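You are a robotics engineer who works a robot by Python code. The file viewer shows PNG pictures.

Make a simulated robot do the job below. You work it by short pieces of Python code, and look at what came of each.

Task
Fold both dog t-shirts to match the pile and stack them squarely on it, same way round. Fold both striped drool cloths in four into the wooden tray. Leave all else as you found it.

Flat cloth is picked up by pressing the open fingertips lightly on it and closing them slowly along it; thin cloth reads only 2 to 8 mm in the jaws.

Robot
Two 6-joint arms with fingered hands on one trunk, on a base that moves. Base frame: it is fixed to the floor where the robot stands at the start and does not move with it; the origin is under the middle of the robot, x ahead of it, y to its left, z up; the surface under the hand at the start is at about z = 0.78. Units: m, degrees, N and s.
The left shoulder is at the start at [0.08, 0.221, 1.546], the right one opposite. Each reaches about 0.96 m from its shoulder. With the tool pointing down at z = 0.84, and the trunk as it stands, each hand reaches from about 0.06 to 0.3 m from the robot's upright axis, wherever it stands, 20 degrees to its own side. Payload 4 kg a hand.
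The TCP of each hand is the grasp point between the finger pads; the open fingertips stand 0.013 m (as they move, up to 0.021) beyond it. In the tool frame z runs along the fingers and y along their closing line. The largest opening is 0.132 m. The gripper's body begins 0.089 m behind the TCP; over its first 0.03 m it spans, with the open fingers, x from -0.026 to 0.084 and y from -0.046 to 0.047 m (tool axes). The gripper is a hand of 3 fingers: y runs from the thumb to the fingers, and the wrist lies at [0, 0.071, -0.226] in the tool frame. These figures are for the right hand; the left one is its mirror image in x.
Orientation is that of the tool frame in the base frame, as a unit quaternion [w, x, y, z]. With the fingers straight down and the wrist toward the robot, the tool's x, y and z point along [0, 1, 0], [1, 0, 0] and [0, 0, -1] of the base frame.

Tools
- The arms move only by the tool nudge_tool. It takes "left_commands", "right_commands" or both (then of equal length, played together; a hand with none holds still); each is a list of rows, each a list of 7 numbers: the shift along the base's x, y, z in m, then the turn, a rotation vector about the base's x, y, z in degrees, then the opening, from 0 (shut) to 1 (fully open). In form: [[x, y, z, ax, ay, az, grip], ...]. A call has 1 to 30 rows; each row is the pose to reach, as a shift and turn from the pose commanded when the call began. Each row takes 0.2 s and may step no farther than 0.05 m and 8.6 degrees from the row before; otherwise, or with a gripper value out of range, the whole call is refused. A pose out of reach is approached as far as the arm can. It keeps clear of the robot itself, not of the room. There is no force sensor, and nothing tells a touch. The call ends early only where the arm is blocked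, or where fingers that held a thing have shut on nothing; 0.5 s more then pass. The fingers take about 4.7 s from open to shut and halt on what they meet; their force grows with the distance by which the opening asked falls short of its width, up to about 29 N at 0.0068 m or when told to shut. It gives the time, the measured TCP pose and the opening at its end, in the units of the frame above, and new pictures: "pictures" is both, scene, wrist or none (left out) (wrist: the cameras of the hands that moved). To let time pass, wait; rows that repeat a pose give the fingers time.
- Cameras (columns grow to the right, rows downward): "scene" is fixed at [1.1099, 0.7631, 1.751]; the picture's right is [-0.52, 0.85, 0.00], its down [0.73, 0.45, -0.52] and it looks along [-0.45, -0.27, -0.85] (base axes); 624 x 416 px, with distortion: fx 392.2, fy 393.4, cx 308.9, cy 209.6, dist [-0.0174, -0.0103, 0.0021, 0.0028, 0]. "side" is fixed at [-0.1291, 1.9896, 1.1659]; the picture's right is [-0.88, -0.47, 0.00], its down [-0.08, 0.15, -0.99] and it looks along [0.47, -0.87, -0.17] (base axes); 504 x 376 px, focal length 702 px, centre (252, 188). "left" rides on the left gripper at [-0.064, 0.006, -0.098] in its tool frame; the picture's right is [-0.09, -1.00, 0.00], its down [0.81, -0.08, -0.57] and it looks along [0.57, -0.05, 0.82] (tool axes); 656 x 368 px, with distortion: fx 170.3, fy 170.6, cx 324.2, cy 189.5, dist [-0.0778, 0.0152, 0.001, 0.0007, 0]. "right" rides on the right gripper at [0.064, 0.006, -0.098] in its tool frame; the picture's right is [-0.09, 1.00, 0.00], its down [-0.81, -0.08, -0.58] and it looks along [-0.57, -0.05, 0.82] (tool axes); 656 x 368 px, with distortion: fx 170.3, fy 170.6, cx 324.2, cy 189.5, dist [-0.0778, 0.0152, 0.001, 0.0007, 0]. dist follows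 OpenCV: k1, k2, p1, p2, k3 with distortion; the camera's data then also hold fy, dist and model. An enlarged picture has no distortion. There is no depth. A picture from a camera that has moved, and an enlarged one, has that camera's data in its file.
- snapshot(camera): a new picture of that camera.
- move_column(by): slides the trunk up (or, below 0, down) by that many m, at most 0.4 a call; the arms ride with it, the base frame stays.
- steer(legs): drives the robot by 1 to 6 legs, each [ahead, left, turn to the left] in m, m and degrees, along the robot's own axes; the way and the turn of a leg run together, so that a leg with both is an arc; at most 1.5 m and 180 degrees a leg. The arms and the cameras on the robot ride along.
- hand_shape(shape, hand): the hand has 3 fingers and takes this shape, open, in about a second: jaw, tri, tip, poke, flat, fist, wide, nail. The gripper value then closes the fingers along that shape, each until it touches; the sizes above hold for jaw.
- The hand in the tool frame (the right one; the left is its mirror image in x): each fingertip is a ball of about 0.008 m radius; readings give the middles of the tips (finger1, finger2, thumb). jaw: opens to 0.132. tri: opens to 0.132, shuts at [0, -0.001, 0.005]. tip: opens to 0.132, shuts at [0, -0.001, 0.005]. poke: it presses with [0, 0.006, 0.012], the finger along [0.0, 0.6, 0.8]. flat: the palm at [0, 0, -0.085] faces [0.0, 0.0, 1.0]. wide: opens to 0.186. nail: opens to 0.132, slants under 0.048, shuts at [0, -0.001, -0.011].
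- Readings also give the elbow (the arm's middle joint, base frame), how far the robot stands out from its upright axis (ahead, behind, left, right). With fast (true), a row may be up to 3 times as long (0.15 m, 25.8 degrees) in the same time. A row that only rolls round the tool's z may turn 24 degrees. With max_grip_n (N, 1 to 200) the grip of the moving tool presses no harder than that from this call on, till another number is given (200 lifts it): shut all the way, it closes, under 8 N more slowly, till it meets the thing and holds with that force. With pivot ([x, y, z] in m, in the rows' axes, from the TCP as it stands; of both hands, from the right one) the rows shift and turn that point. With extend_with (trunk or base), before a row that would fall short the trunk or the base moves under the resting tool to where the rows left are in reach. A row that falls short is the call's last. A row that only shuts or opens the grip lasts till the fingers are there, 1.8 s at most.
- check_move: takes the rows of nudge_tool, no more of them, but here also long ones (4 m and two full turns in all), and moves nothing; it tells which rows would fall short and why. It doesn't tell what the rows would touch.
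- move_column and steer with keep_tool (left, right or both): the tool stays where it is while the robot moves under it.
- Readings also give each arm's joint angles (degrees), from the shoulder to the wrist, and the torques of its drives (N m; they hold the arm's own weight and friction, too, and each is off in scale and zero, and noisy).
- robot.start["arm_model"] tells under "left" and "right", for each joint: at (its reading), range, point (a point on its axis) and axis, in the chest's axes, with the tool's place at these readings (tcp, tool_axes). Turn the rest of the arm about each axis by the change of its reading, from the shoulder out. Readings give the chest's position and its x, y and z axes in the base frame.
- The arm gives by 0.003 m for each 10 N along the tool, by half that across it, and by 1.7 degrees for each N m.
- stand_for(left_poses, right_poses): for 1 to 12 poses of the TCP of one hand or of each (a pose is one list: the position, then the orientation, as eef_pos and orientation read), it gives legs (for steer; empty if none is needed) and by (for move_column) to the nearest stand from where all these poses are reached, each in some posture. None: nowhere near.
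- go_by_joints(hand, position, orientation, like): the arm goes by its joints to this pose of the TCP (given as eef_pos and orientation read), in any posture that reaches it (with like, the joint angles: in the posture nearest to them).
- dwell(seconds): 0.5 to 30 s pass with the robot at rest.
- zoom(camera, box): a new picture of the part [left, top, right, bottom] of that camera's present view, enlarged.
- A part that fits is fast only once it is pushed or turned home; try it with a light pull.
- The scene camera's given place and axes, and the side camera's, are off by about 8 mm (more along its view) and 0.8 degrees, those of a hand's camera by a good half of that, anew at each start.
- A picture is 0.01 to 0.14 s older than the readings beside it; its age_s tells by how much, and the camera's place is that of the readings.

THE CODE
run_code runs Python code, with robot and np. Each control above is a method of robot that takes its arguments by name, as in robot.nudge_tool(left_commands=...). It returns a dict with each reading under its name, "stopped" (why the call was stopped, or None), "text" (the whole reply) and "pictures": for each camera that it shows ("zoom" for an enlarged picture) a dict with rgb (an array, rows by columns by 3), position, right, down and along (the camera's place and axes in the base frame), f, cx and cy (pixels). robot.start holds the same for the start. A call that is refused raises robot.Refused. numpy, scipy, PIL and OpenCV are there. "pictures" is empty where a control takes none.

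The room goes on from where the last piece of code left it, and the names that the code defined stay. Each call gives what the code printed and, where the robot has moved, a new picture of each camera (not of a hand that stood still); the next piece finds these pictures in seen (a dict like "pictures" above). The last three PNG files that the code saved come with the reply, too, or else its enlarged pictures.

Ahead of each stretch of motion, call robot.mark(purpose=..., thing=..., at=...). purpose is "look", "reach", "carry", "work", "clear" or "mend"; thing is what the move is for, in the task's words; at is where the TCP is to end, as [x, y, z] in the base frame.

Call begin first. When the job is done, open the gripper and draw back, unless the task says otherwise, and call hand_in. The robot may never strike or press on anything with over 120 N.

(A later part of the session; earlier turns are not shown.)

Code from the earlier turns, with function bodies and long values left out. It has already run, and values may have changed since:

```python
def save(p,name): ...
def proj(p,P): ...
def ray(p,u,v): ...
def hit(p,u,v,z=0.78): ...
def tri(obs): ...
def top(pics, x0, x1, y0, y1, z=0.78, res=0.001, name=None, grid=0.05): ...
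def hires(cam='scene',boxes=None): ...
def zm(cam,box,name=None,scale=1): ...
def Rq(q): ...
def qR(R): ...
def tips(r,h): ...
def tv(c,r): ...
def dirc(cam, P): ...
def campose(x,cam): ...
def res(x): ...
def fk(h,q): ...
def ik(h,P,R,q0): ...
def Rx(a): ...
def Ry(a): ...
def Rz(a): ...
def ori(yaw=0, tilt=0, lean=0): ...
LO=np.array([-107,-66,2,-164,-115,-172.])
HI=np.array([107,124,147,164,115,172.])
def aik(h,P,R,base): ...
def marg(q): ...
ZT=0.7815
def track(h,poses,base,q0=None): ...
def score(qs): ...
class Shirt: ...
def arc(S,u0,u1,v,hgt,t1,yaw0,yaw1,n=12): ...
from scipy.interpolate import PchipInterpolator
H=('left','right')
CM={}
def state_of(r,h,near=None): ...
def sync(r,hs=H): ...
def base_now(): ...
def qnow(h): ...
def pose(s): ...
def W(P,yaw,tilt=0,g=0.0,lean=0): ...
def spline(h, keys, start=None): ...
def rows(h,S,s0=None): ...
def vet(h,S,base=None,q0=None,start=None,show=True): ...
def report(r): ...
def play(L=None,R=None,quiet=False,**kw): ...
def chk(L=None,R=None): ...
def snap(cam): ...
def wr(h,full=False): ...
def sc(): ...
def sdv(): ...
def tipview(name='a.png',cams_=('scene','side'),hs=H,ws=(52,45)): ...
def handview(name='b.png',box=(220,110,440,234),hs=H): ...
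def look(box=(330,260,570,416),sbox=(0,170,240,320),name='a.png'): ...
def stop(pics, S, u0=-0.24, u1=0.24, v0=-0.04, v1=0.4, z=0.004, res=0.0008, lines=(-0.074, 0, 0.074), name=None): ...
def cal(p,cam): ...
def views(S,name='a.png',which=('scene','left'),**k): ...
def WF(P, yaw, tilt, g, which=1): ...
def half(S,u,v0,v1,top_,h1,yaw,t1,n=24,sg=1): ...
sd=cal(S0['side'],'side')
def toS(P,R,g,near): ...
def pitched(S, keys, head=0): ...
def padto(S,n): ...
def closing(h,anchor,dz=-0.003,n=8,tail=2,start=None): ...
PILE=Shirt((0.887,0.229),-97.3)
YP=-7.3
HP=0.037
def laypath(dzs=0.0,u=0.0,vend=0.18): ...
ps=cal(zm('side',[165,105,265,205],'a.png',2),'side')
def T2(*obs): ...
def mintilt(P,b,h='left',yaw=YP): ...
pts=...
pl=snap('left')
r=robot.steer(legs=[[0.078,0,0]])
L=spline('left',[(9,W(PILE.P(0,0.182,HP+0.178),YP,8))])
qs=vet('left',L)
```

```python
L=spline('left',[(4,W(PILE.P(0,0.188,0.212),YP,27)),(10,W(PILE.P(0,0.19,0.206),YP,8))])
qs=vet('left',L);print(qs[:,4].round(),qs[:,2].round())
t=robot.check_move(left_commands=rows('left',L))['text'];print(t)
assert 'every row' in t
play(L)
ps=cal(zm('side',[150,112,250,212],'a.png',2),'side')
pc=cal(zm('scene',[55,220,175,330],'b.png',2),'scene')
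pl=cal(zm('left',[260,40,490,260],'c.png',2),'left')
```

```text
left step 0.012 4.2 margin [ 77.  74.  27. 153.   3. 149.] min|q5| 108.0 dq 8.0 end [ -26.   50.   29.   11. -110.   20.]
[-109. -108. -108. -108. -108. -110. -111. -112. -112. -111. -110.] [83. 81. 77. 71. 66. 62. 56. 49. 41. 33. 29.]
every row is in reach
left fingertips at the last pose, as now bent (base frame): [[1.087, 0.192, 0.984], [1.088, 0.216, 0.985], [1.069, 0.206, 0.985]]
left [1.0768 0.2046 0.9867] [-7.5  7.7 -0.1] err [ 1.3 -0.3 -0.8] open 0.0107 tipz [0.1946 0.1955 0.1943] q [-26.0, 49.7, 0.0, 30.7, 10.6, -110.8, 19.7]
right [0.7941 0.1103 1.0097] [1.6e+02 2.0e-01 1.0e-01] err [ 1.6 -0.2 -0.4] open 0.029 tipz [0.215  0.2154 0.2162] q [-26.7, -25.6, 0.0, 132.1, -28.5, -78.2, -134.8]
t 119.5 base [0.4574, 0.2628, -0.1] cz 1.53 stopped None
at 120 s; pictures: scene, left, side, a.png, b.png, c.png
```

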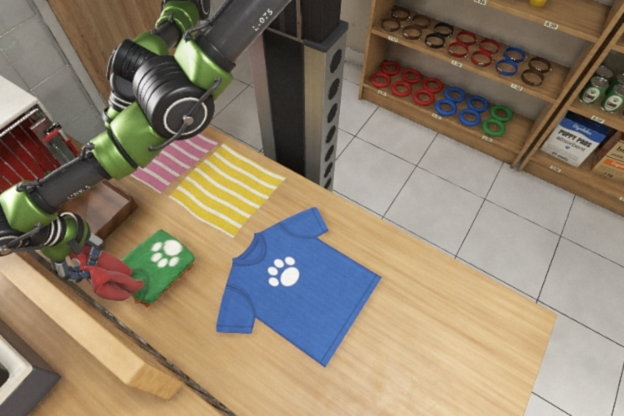

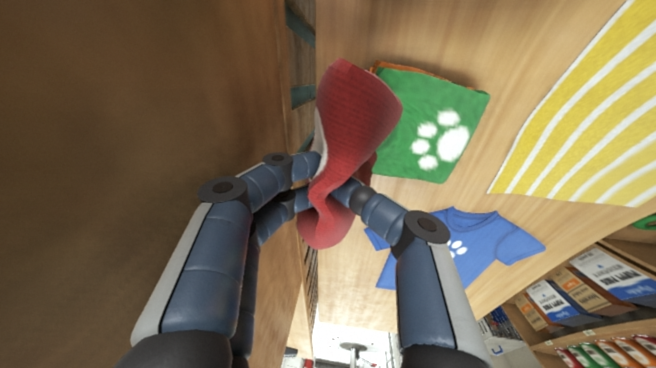

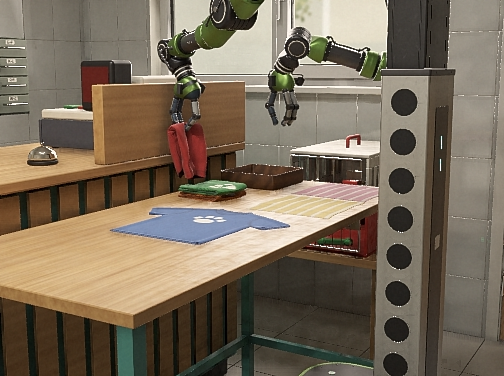

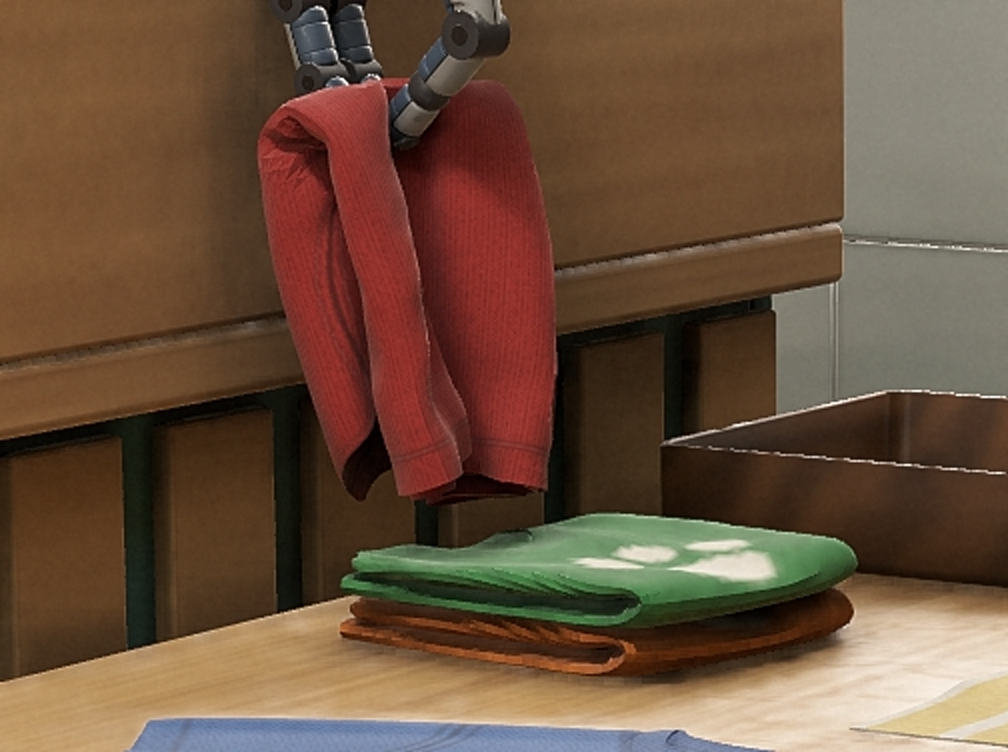

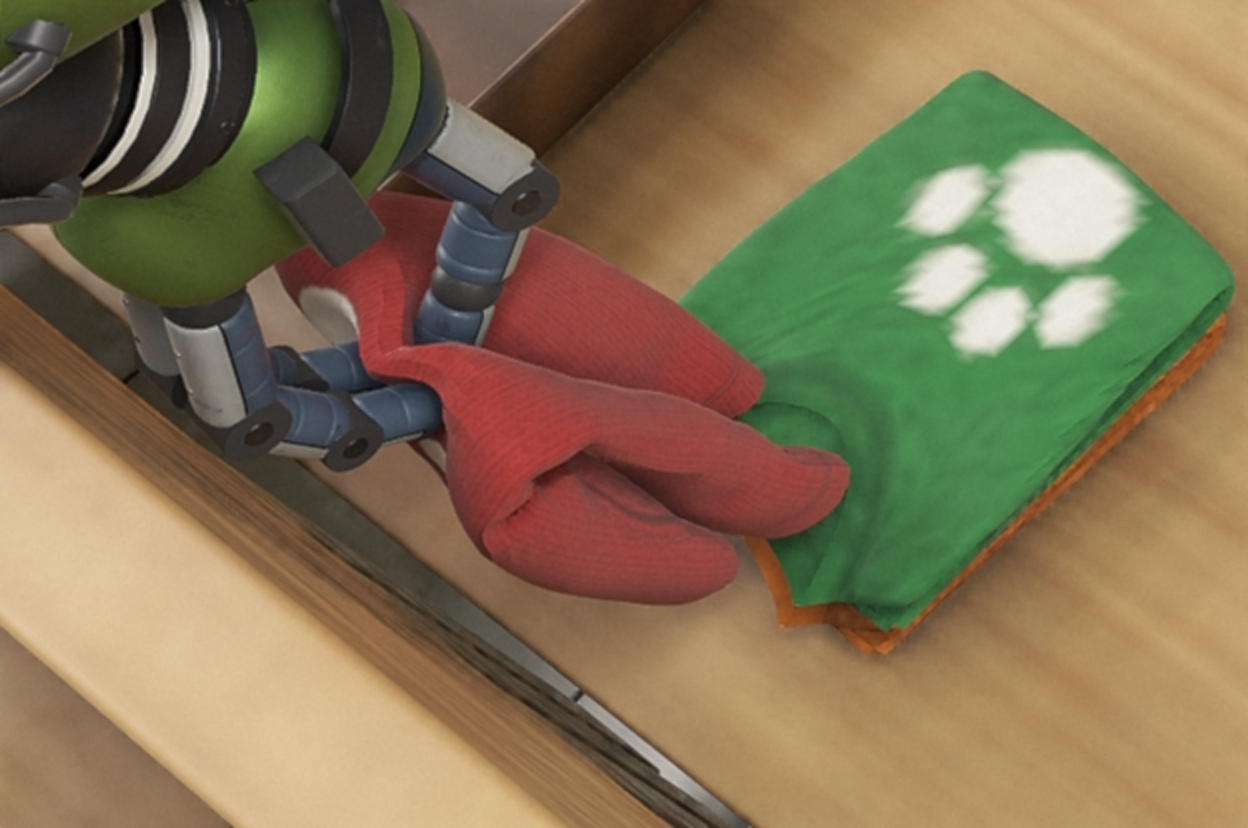

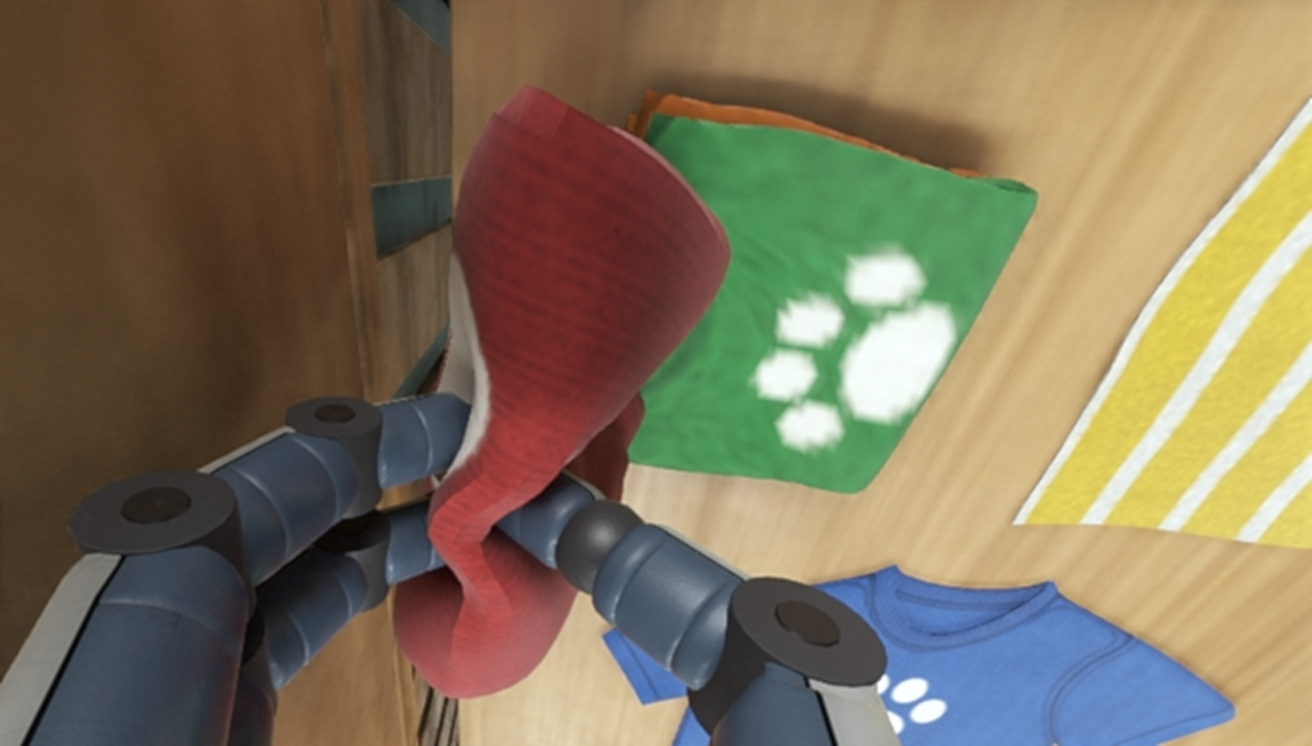

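```python
print(T2((ps,465,475),(pc,850,470)),T2((ps,545,490),(pc,765,385)))
L=spline('left',[(3,W(PILE.P(0,0.182,0.19),YP,11)),(8,W(PILE.P(0,0.14,0.168),YP,22)),(13,W(PILE.P(0,0.095,0.13),YP,36))])
qs=vet('left',L);t=robot.check_move(left_commands=rows('left',L))['text'];print(t)
assert 'every row' in t
play(L)
def pileview():
    global ps,pc,pl
    ps=cal(zm('side',[160,132,260,207],'a.png',2),'side')
    pc=cal(zm('scene',[85,215,215,315],'b.png',2),'scene')
pileview();pl=cal(zm('left',[200,20,520,260],'c.png',2),'left')
```

```text
(array([-0.033,  0.129]), np.float64(0.065), array([0.0058, 0.0058])) (array([0.019, 0.129]), np.float64(0.053), array([0.0041, 0.0041]))
left step 0.015 3.7 margin [ 72.  74.  28. 153.   4. 144.] min|q5| 94.0 dq 6.0 end [-35.  10.  80.   2. -94.  28.]
every row is in reach
left fingertips at the last pose, as now bent (base frame): [[0.992, 0.204, 0.914], [0.992, 0.228, 0.913], [0.976, 0.218, 0.905]]
left [0.9823 0.2174 0.9112] [-7.5 36.   0. ] err [ 1.1  0.5 -0.3] open 0.0098 tipz [0.1248 0.1241 0.1168] q [-34.6, 10.5, 0.0, 80.5, 1.8, -94.5, 27.3]
right [0.7941 0.1106 1.0097] [1.6e+02 2.0e-01 1.0e-01] err [ 1.6  0.1 -0.4] open 0.029 tipz [0.215  0.2154 0.2162] q [-26.5, -25.4, 0.0, 132.0, -28.4, -78.2, -134.9]
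t 123.4 base [0.4574, 0.2628, -0.1] cz 1.53 stopped None
at 125 s; pictures: scene, left, side, a.png, b.png, c.png
```

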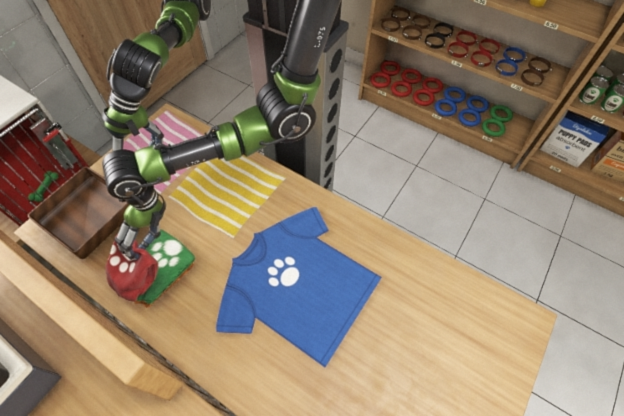

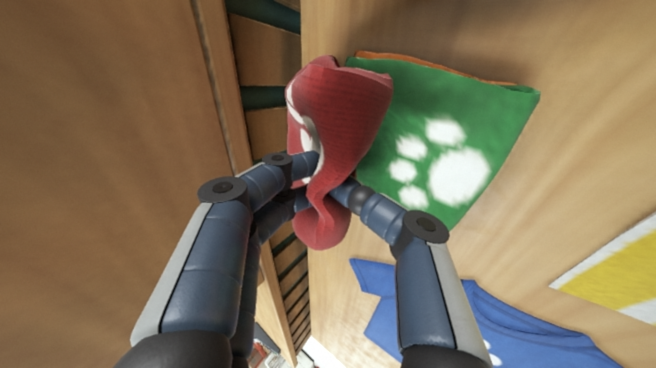

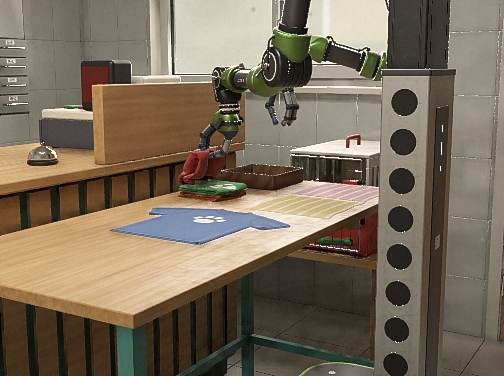

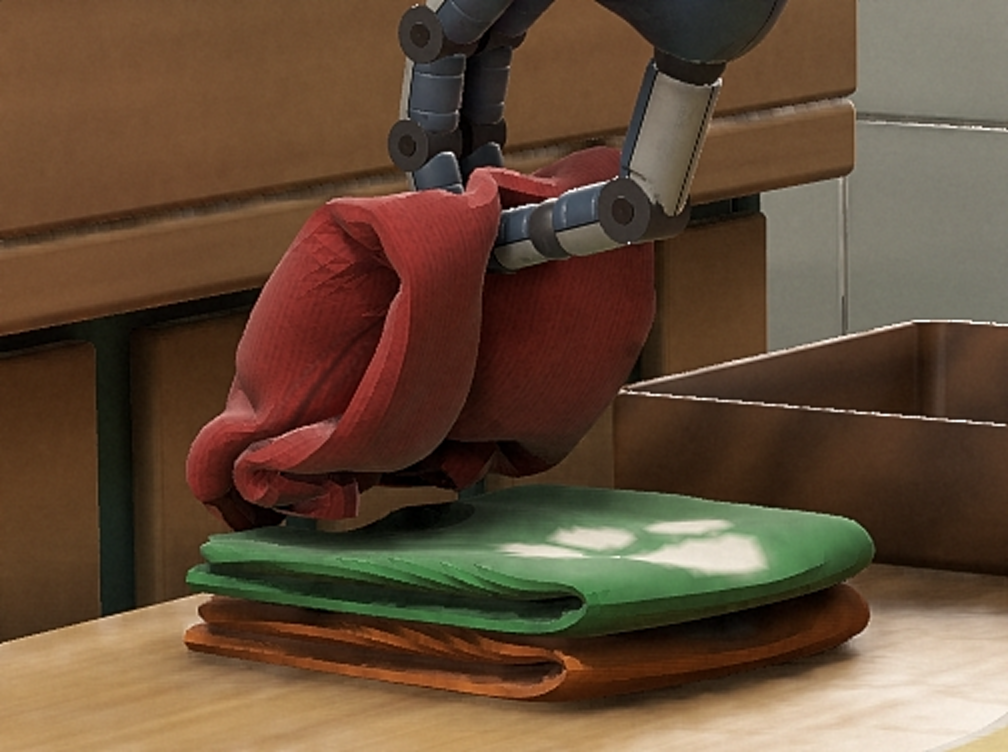

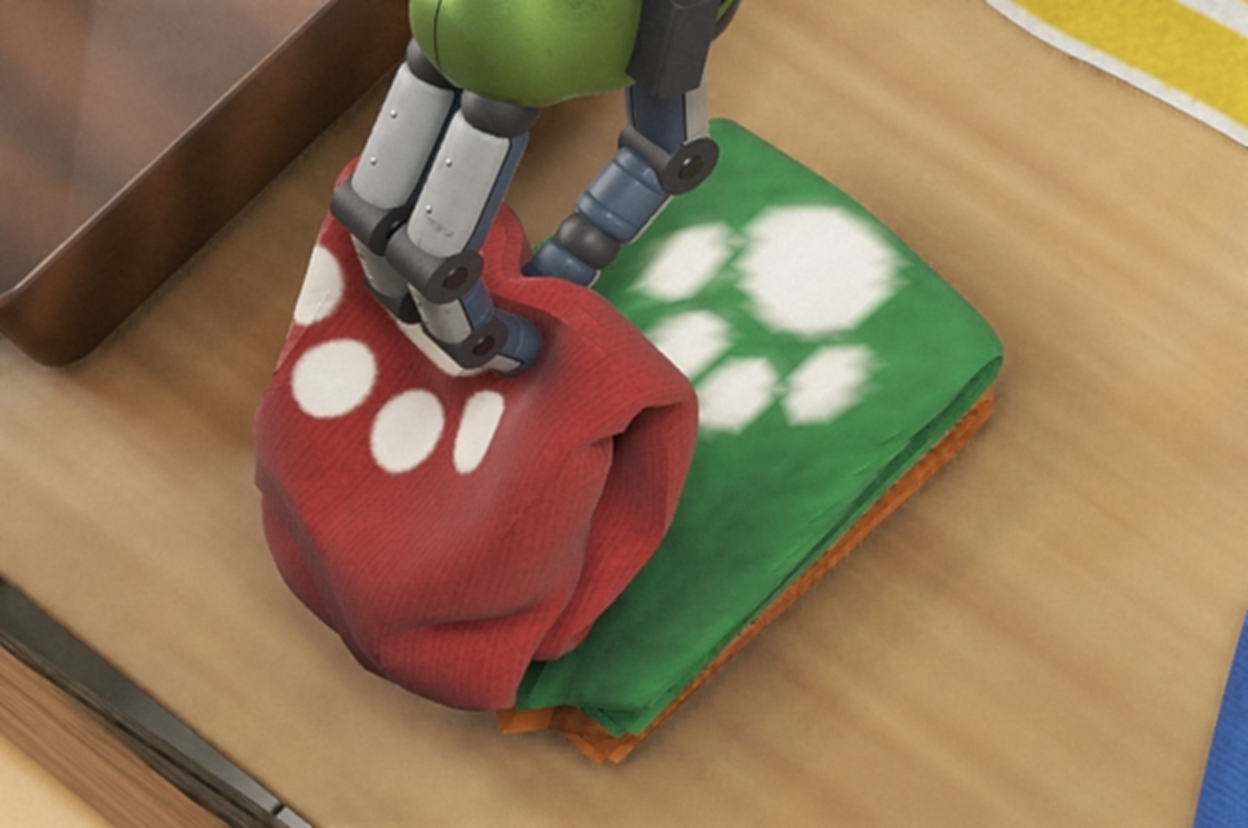

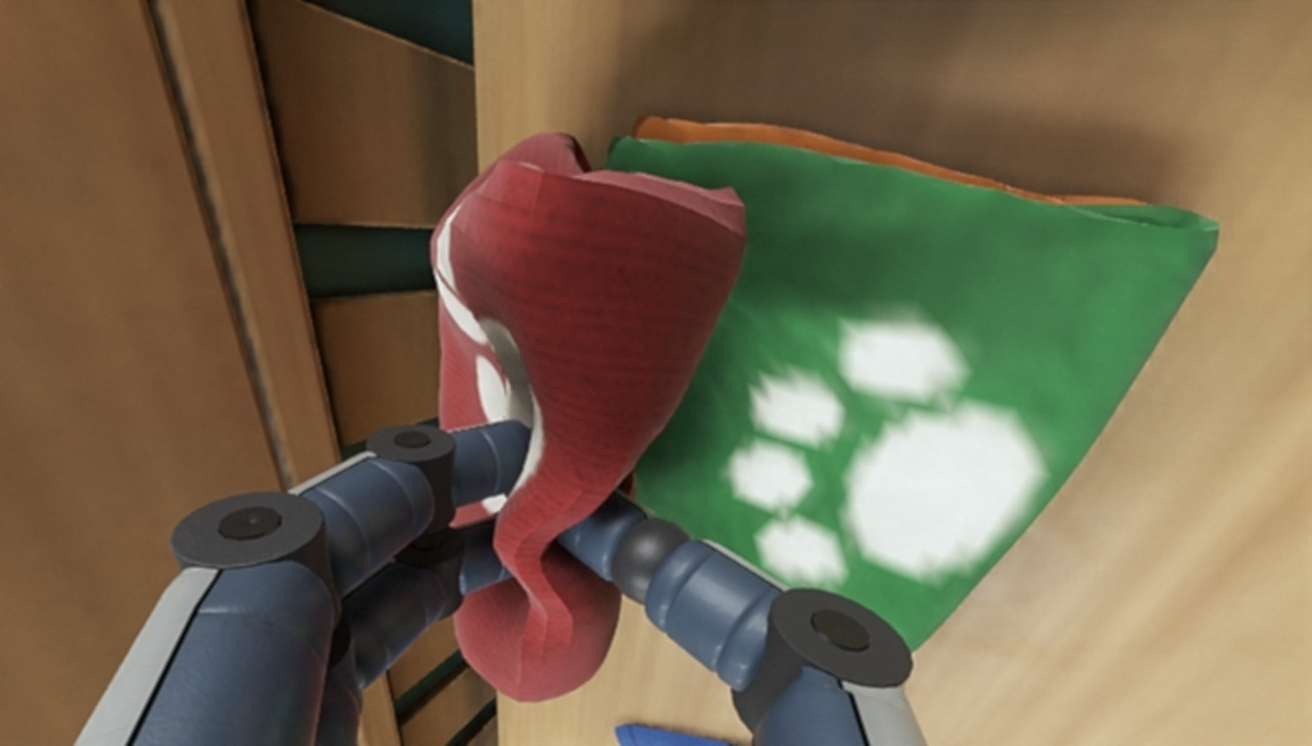

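```python
robot.mark(purpose='mend',thing='folded red dog t-shirt, hem tucked under',at=PILE.P(0,0.2,0.215).tolist())
L=spline('left',[(6,W(PILE.P(0,0.135,0.21),YP,44)),(12,W(PILE.P(0,0.195,0.225),YP,55))])
qs=vet('left',L);t=robot.check_move(left_commands=rows('left',L))['text'];print(t)
assert 'every row' in t
play(L)
ps=cal(zm('side',[145,105,255,210],'a.png',2),'side')
pc=cal(zm('scene',[45,210,175,330],'b.png',2),'scene')
pl=cal(zm('left',[260,40,490,260],'c.png',2),'left')
```

```text
left step 0.021 2.4 margin [ 72.  76.  57. 158.  16. 144.] min|q5| 85.0 dq 3.0 end [-33.  15.  84.  -6. -85.  25.]
every row is in reach
left fingertips at the last pose, as now bent (base frame): [[1.09, 0.191, 1.012], [1.09, 0.215, 1.011], [1.078, 0.205, 0.999]]
left [1.0823 0.2047 1.0058] [-7.5 55.   0.1] err [ 1.9  0.5 -0.7] open 0.0083 tipz [0.2221 0.2225 0.208 ] q [-32.8, 14.8, 0.0, 84.4, -6.5, -85.4, 25.3]
right [0.794  0.1106 1.0097] [1.6e+02 2.0e-01 1.0e-01] err [ 1.5  0.1 -0.4] open 0.029 tipz [0.215  0.2154 0.2162] q [-26.6, -25.5, 0.0, 132.0, -28.4, -78.2, -134.9]
t 128.9 base [0.4574, 0.2628, -0.1] cz 1.53 stopped None
at 129 s; pictures: scene, left, side, a.png, b.png, c.png
```

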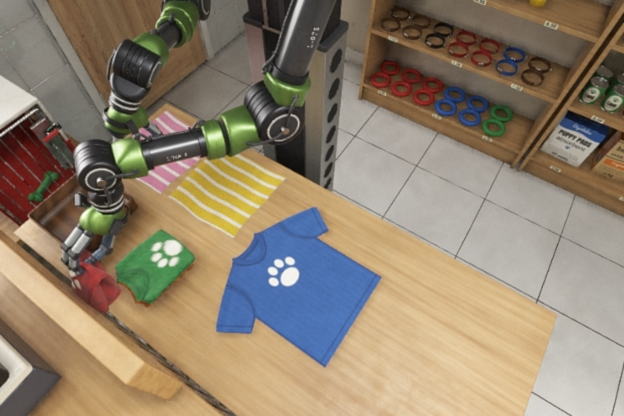

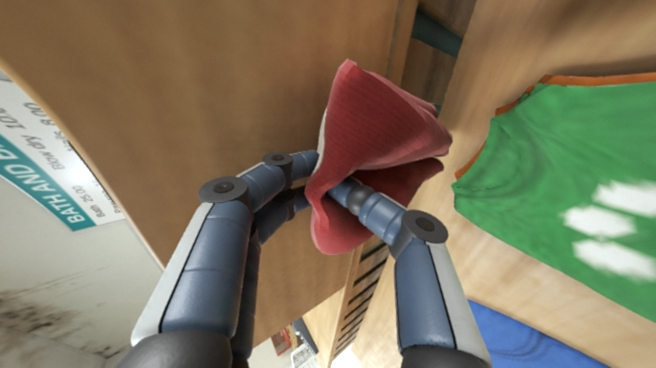

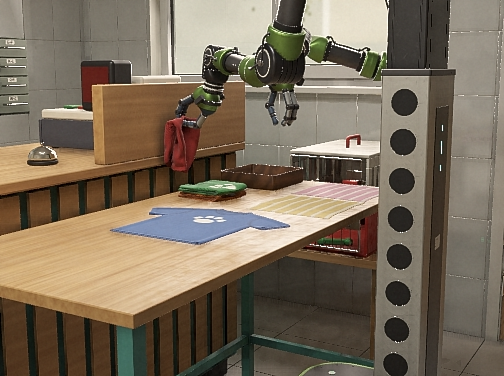

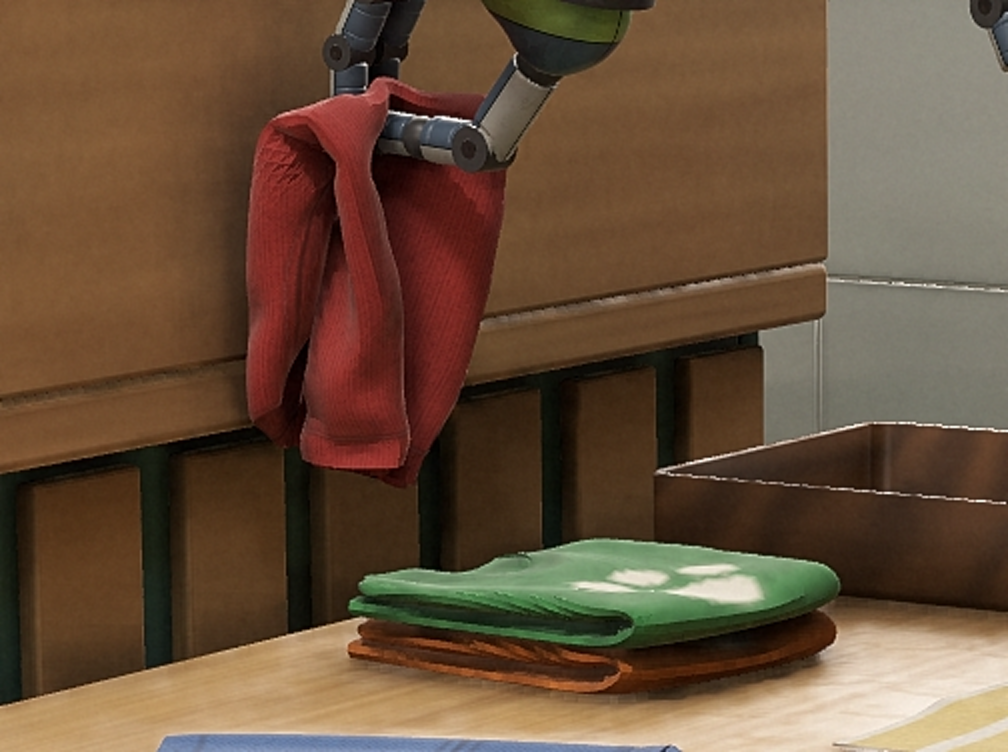

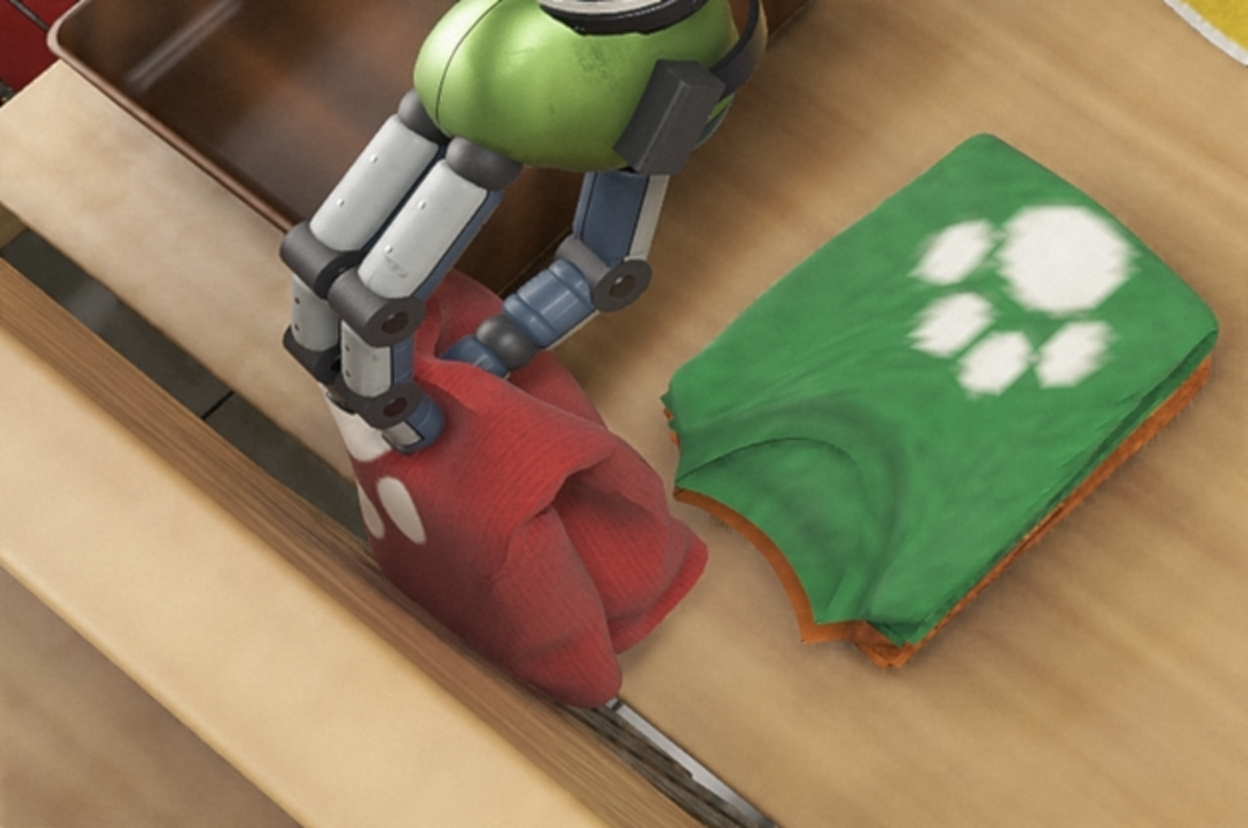

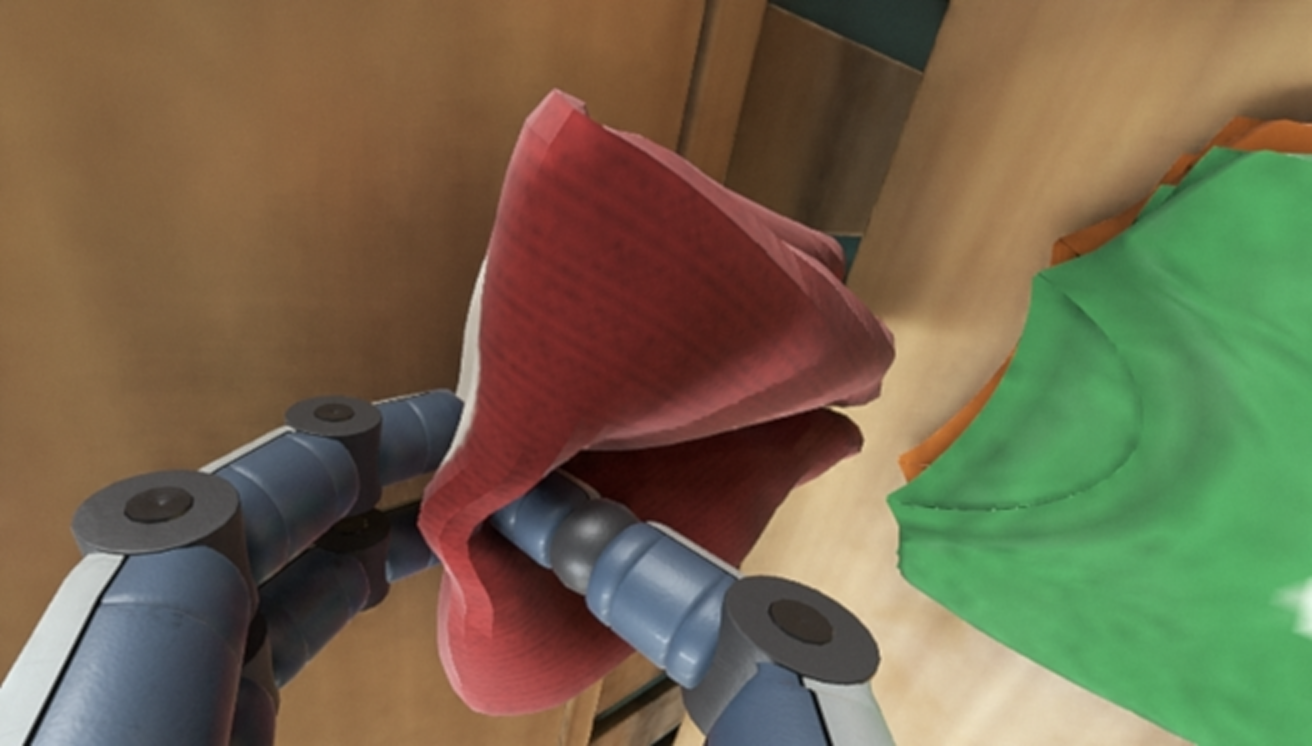

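```python
def two(C,yaw,tilt,g,d=0.048,lean=8):
    n=np.array([np.cos(np.radians(yaw-90)),np.sin(np.radians(yaw-90)),0])
    return W(np.array(C)+d*n,yaw-360,tilt,g,lean),W(np.array(C)-d*n,yaw,tilt,g,-lean)
def tscore(keys,b,det=False):
    out=[];wr_=[]
    for i,h in enumerate(H):
        ks=np.array([k[i] for k in keys]);S=PchipInterpolator(np.arange(len(ks)),ks)(np.linspace(0,len(ks)-1,3*len(ks)))
        q=track(h,[pose(s) for s in S],b)
        if q is not None and (q[0,5]>0): return -99 if not det else None
        out.append(q)
    if det: return [None if q is None else (np.minimum(q-LO,HI-q).min(0).round(),np.abs(q[:,4]).min().round(),q[[0,-1],5].round()) for q in out]
    return min(score(q) for q in out)
def twolay(hp,lean=8):
    return [two(PILE.P(0,v,hp+dz),180+YP,t,0,lean=lean) for v,dz,t in [(0.18,0.18,-25),(0.17,0.15,-25),(0.13,0.125,-28),(0.085,0.085,-32),(0.02,0.025,-35)]]
res_=[]
for bx in (0.3,0.36,0.42,0.46):
  for by in (0.2,0.24,0.28,0.32):
    for hd in (0,-8,8):
      for cz in (1.35,1.43,1.5,1.56):
        b=(bx,by,hd,cz);res_.append((round(tscore(twolay(0.04),b),1),b))
res_.sort(reverse=True);print(res_[:8]);print(tscore(twolay(0.04),res_[0][1],True))
res_=[]
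for yaw in (180,188,196):
 for x in (0.8,0.9,0.98):
  for bx in (0.36,0.42,0.46):
    for cz in (1.43,1.5,1.56):
        b=(bx,0.77,0,cz);e=np.array([np.cos(np.radians(yaw-180)),np.sin(np.radians(yaw-180)),0]);C=np.array([x,0.85,ZT])
        s2=tscore([two(C+[0,0,0.05],yaw,7,0),two(C+[0,0,0.012],yaw,7,0),two(C-0.04*e+[0,0,0.12],yaw,0,0),two(C-0.06*e+[0,0,0.22],yaw,-15,0)],b)
        mt=[mintilt(C-dx*e+[0,0,dz],b,yaw=yaw-180) for dx,dz in [(0.16,0.18),(0.08,0.1),(0,0.025)]]
        res_.append((round(s2,1),yaw,x,b,mt))
res_.sort(key=lambda t:-t[0])
for t in res_[:25]: print(t)
```

```text
[(np.float64(24.6), (0.46, 0.28, -8, 1.5)), (np.float64(23.5), (0.46, 0.28, 0, 1.5)), (np.float64(21.8), (0.46, 0.28, 8, 1.5)), (np.float64(20.9), (0.46, 0.28, 0, 1.43)), (np.float64(20.8), (0.46, 0.28, -8, 1.43)), (np.float64(20.8), (0.42, 0.28, -8, 1.5)), (np.float64(20.6), (0.46, 0.28, 8, 1.43)), (np.float64(20.3), (0.46, 0.28, -8, 1.56))]
[(array([68., 48., 45., 74., 73., 27.]), np.float64(30.0), array([-145.,  -70.])), (array([66., 49., 47., 75., 73., 28.]), np.float64(31.0), array([-144.,  -71.]))]
(np.float64(19.7), 188, 0.8, (0.42, 0.77, 0, 1.56), [11, 4, -17])
(np.float64(19.6), 196, 0.8, (0.42, 0.77, 0, 1.56), [5, -1, -19])
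(np.float64(19.3), 196, 0.8, (0.46, 0.77, 0, 1.56), [-1, -3, -20])
(np.float64(18.3), 188, 0.8, (0.36, 0.77, 0, 1.56), [16, 6, -7])
(np.float64(18.3), 188, 0.9, (0.46, 0.77, 0, 1.56), [16, 6, -7])
(np.float64(18.0), 188, 0.8, (0.46, 0.77, 0, 1.56), [5, 2, -20])
(np.float64(16.4), 188, 0.9, (0.42, 0.77, 0, 1.56), [19, 6, 0])
(np.float64(15.0), 188, 0.9, (0.42, 0.77, 0, 1.5), [29, 18, -11])
(np.float64(13.7), 188, 0.8, (0.36, 0.77, 0, 1.5), [27, 17, 1])
(np.float64(13.7), 188, 0.9, (0.46, 0.77, 0, 1.5), [27, 17, 1])
(np.float64(13.7), 188, 0.98, (0.46, 0.77, 0, 1.5), [31, 19, -4])
(np.float64(13.2), 188, 0.9, (0.36, 0.77, 0, 1.5), [32, 18, 1])
(np.float64(12.7), 188, 0.98, (0.42, 0.77, 0, 1.5), [32, 18, 5])
(np.float64(12.6), 188, 0.98, (0.46, 0.77, 0, 1.43), [44, 31, 15])
(np.float64(12.3), 188, 0.9, (0.36, 0.77, 0, 1.43), [44, 31, 13])
(np.float64(12.3), 196, 0.8, (0.36, 0.77, 0, 1.56), [12, 1, -8])
(np.float64(12.3), 196, 0.9, (0.46, 0.77, 0, 1.56), [12, 1, -8])
(np.float64(11.8), 188, 0.98, (0.42, 0.77, 0, 1.43), [44, 31, -7])
(np.float64(11.4), 180, 0.8, (0.46, 0.77, 0, 1.56), [10, 5, -20])
(np.float64(11.4), 196, 0.8, (0.36, 0.77, 0, 1.5), [25, 14, -20])
(np.float64(11.4), 196, 0.9, (0.46, 0.77, 0, 1.5), [25, 14, -20])
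(np.float64(10.7), 196, 0.8, (0.42, 0.77, 0, 1.5), [18, 11, 0])
(np.float64(10.2), 188, 0.98, (0.36, 0.77, 0, 1.43), [44, 29, 6])
(np.float64(9.5), 188, 0.8, (0.42, 0.77, 0, 1.5), [21, 15, 3])
(np.float64(9.0), 196, 0.8, (0.46, 0.77, 0, 1.5), [11, 8, 0])
at 129 s; pictures: none, as the robot has not moved
```

```python
BUN=Shirt((0.88,0.87),8-90) # origin at the fold, v points away from the robot
off=np.array([0.44-0.4574,0.77-0.2628,0])
L=spline('left',[(9,W([0.93,0.26,0.995],-2,46)),(18,W(BUN.P(0,-0.16,0.205)-off,8,30))])
qs=vet('left',L);t=robot.check_move(left_commands=rows('left',L))['text'];print(t)
assert 'every row' in t
robot.mark(purpose='mend',thing='folded red dog t-shirt, rest it on the table for a two-hand grip',at=BUN.P(0,-0.025,0.025).tolist())
play(L)
r=robot.steer(legs=[[off[0],off[1],0]]);sync(r);report(r)
look(box=(330,210,570,400),sbox=(30,130,230,290))
print([mintilt(BUN.P(0,v,z),base_now(),yaw=8) for v,z in [(-0.16,0.2),(-0.15,0.17),(-0.11,0.13),(-0.07,0.08),(-0.025,0.025)]])
```

```text
left step 0.031 2.8 margin [ 62.  40.  18. 155.   6. 117.] min|q5| 85.0 dq 3.0 end [ -45.  -26.  129.    9. -109.   55.]
every row is in reach
left fingertips at the last pose, as now bent (base frame): [[0.754, 0.33, 0.987], [0.748, 0.354, 0.987], [0.734, 0.34, 0.98]]
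left [0.7399 0.3411 0.986 ] [ 7.9 29.7 -0.1] err [ 0.9  0.6 -0.5] open 0.0086 tipz [0.1972 0.1987 0.19  ] q [-44.3, -25.9, 0.0, 129.1, 8.7, -109.2, 54.8]
right [0.7935 0.1112 1.01  ] [1.6e+02 1.0e-01 1.0e-01] err [ 1.   0.7 -0.1] open 0.029 tipz [0.2152 0.2156 0.2166] q [-26.5, -25.4, 0.0, 131.9, -28.3, -78.2, -134.9]
t 133.7 base [0.4574, 0.2628, -0.1] cz 1.53 stopped None
left [0.7226 0.8507 0.9855] [ 8.1 29.7 -0.3] err [0. 0. 0.] open 0.0082 tipz [0.1967 0.1965 0.1895] q [-44.4, -25.8, 0.0, 129.0, 8.7, -109.2, 54.8]
right [0.7766 0.621  1.0104] [1.602e+02 1.000e-01 3.000e-01] err [0. 0. 0.] open 0.029 tipz [0.2157 0.216  0.217 ] q [-26.3, -25.4, 0.0, 131.9, -28.3, -78.1, -135.1]
t 136.7 base [0.4414, 0.7696, 0.1] cz 1.53 stopped None
[25, 21, 17, 9, -18]
at 137 s; pictures: scene, right, left, side, a.png
```

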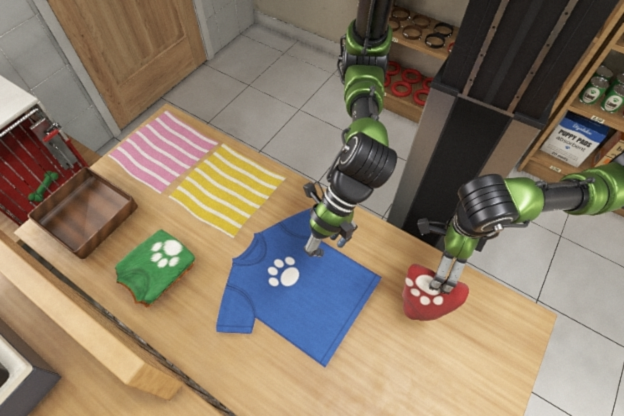

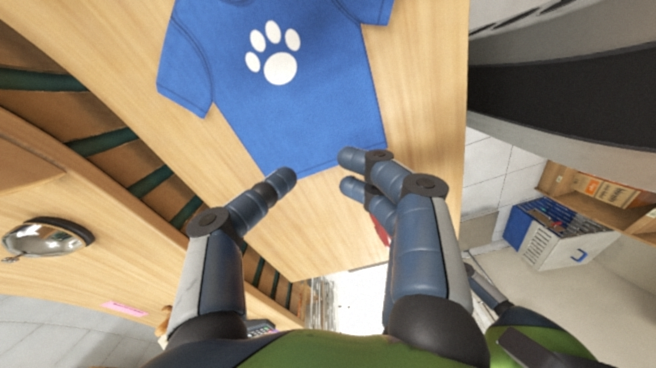

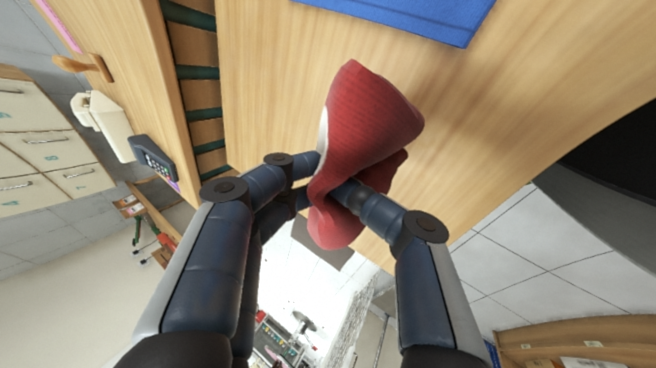

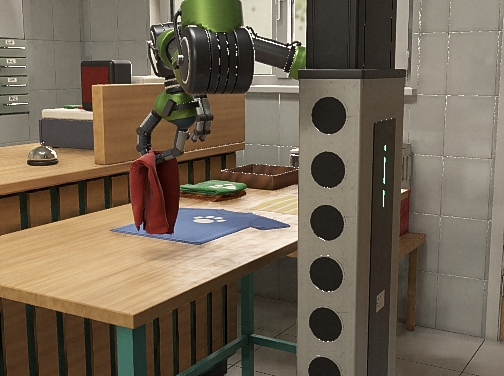

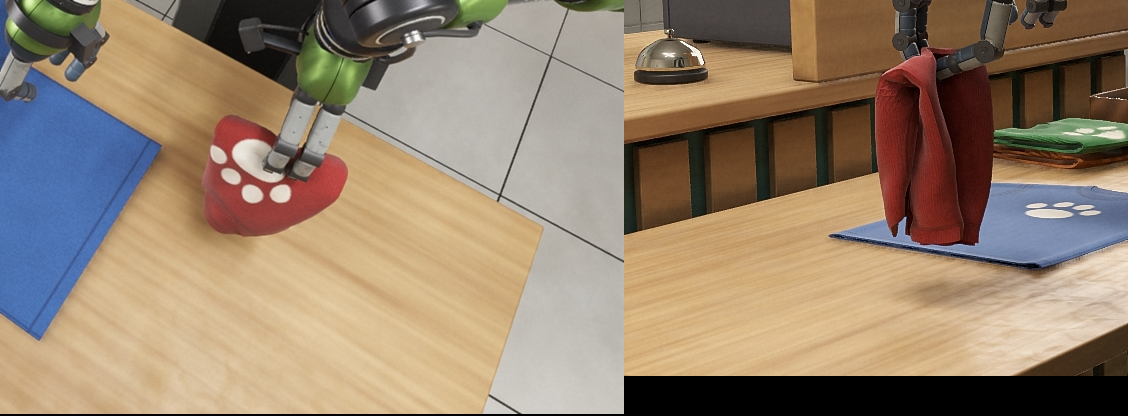

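```python
L=spline('left',[(4,W(BUN.P(0,-0.148,0.172),8,26)),(9,W(BUN.P(0,-0.10,0.14),8,22)),(15,W(BUN.P(0,-0.05,0.085),8,14)),(21,W(BUN.P(0,-0.015,0.024),8,0))])
qs=vet('left',L);t=robot.check_move(left_commands=rows('left',L))['text'];print(t)
assert 'every row' in t
play(L)
look(box=(320,270,500,390),sbox=(30,170,190,290));handview(hs=('left',),box=(200,20,560,280))
```

```text
left step 0.015 3.1 margin [ 63.  39.  18. 148.   4. 118.] min|q5| 108.0 dq 7.0 end [ -15.   12.   60.   16. -109.   23.]
every row is in reach
left fingertips at the last pose, as now bent (base frame): [[0.878, 0.855, 0.801], [0.871, 0.878, 0.802], [0.857, 0.864, 0.804]]
left [0.8655 0.8649 0.8061] [7.7 0.  0.2] err [ 0.4 -3.   0.6] open 0.0077 tipz [0.0114 0.0123 0.0148] q [-15.5, 12.0, 0.0, 60.5, 15.5, -109.5, 23.5]
right [0.7772 0.6176 1.0097] [1.602e+02 2.000e-01 1.000e-01] err [ 0.6 -3.4 -0.7] open 0.029 tipz [0.215  0.2154 0.2162] q [-26.5, -25.4, 0.0, 132.0, -28.4, -78.2, -134.9]
t 144.0 base [0.4414, 0.7691, 0.1] cz 1.53 stopped None
at 145 s; pictures: scene, left, side, a.png, b.png
```

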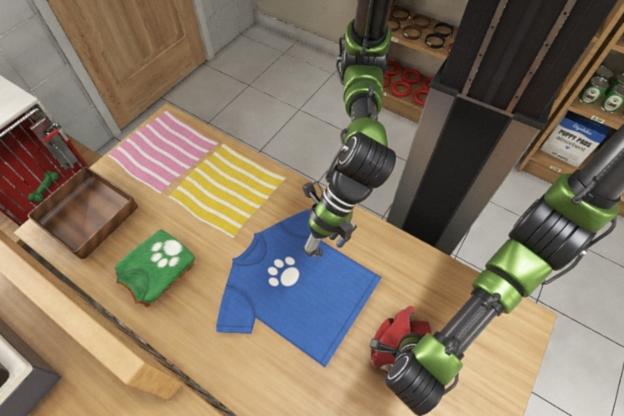

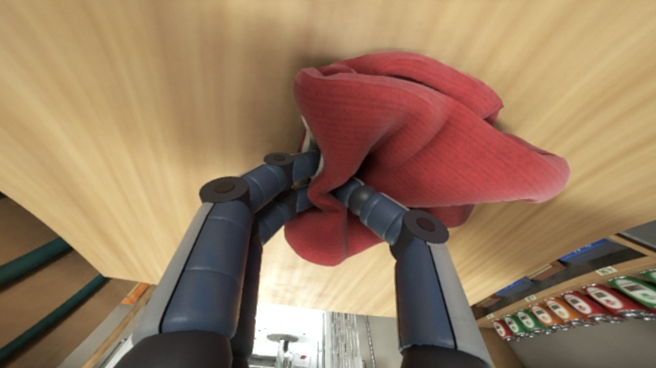

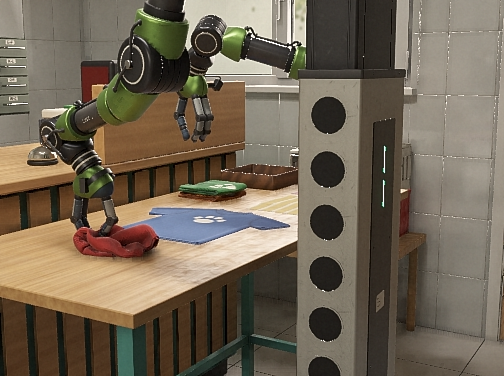

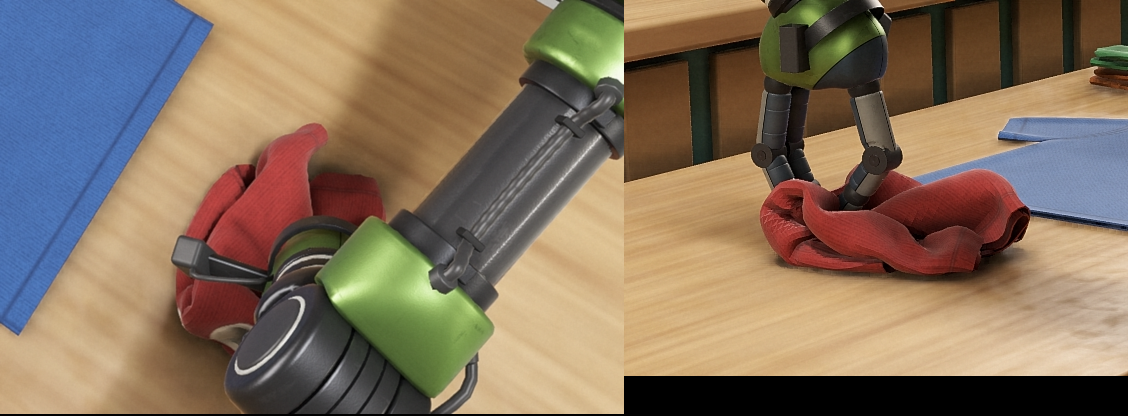

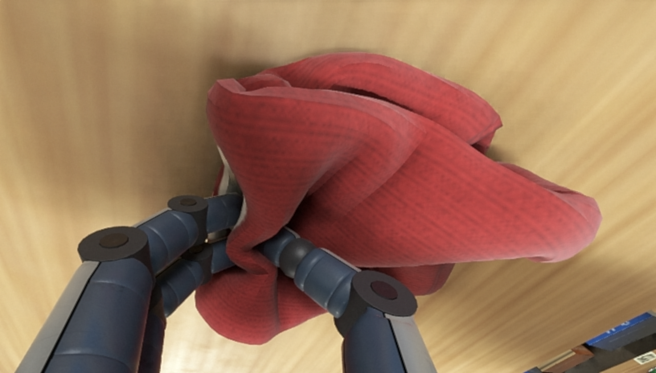

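```python
L=spline('left',[(7,W(BUN.P(0,-0.008,0.028),8,2,0.04)),(15,W(BUN.P(0,-0.03,0.10),0,20,0.04))])
qs=vet('left',L);t=robot.check_move(left_commands=rows('left',L))['text'];print(t)
assert 'every row' in t
play(L)
look(box=(320,270,500,390),sbox=(30,170,190,290));handview(hs=('left',),box=(200,20,560,280))
```

```text
left step 0.014 3.5 margin [ 86.  60.  51. 148.   5. 148.] min|q5| 109.0 dq 6.0 end [ -21.   -6.   96.    8. -109.   22.]
every row is in reach
left fingertips at the last pose, as now bent (base frame): [[0.861, 0.851, 0.88], [0.859, 0.875, 0.881], [0.843, 0.863, 0.877]]
left [0.8507 0.8638 0.881 ] [ 0.1 19.9  0.1] err [ 0.4 -2.  -0.5] open 0.0413 tipz [0.096  0.0962 0.0777] q [-21.6, -5.6, 0.0, 96.0, 7.5, -109.1, 22.9]
right [0.7771 0.6178 1.0099] [1.602e+02 2.000e-01 1.000e-01] err [ 0.5 -3.2 -0.5] open 0.029 tipz [0.2152 0.2156 0.2164] q [-26.5, -25.4, 0.0, 131.9, -28.3, -78.2, -134.9]
t 148.2 base [0.4414, 0.7691, 0.1] cz 1.53 stopped None
at 148 s; pictures: scene, left, side, a.png, b.png
```

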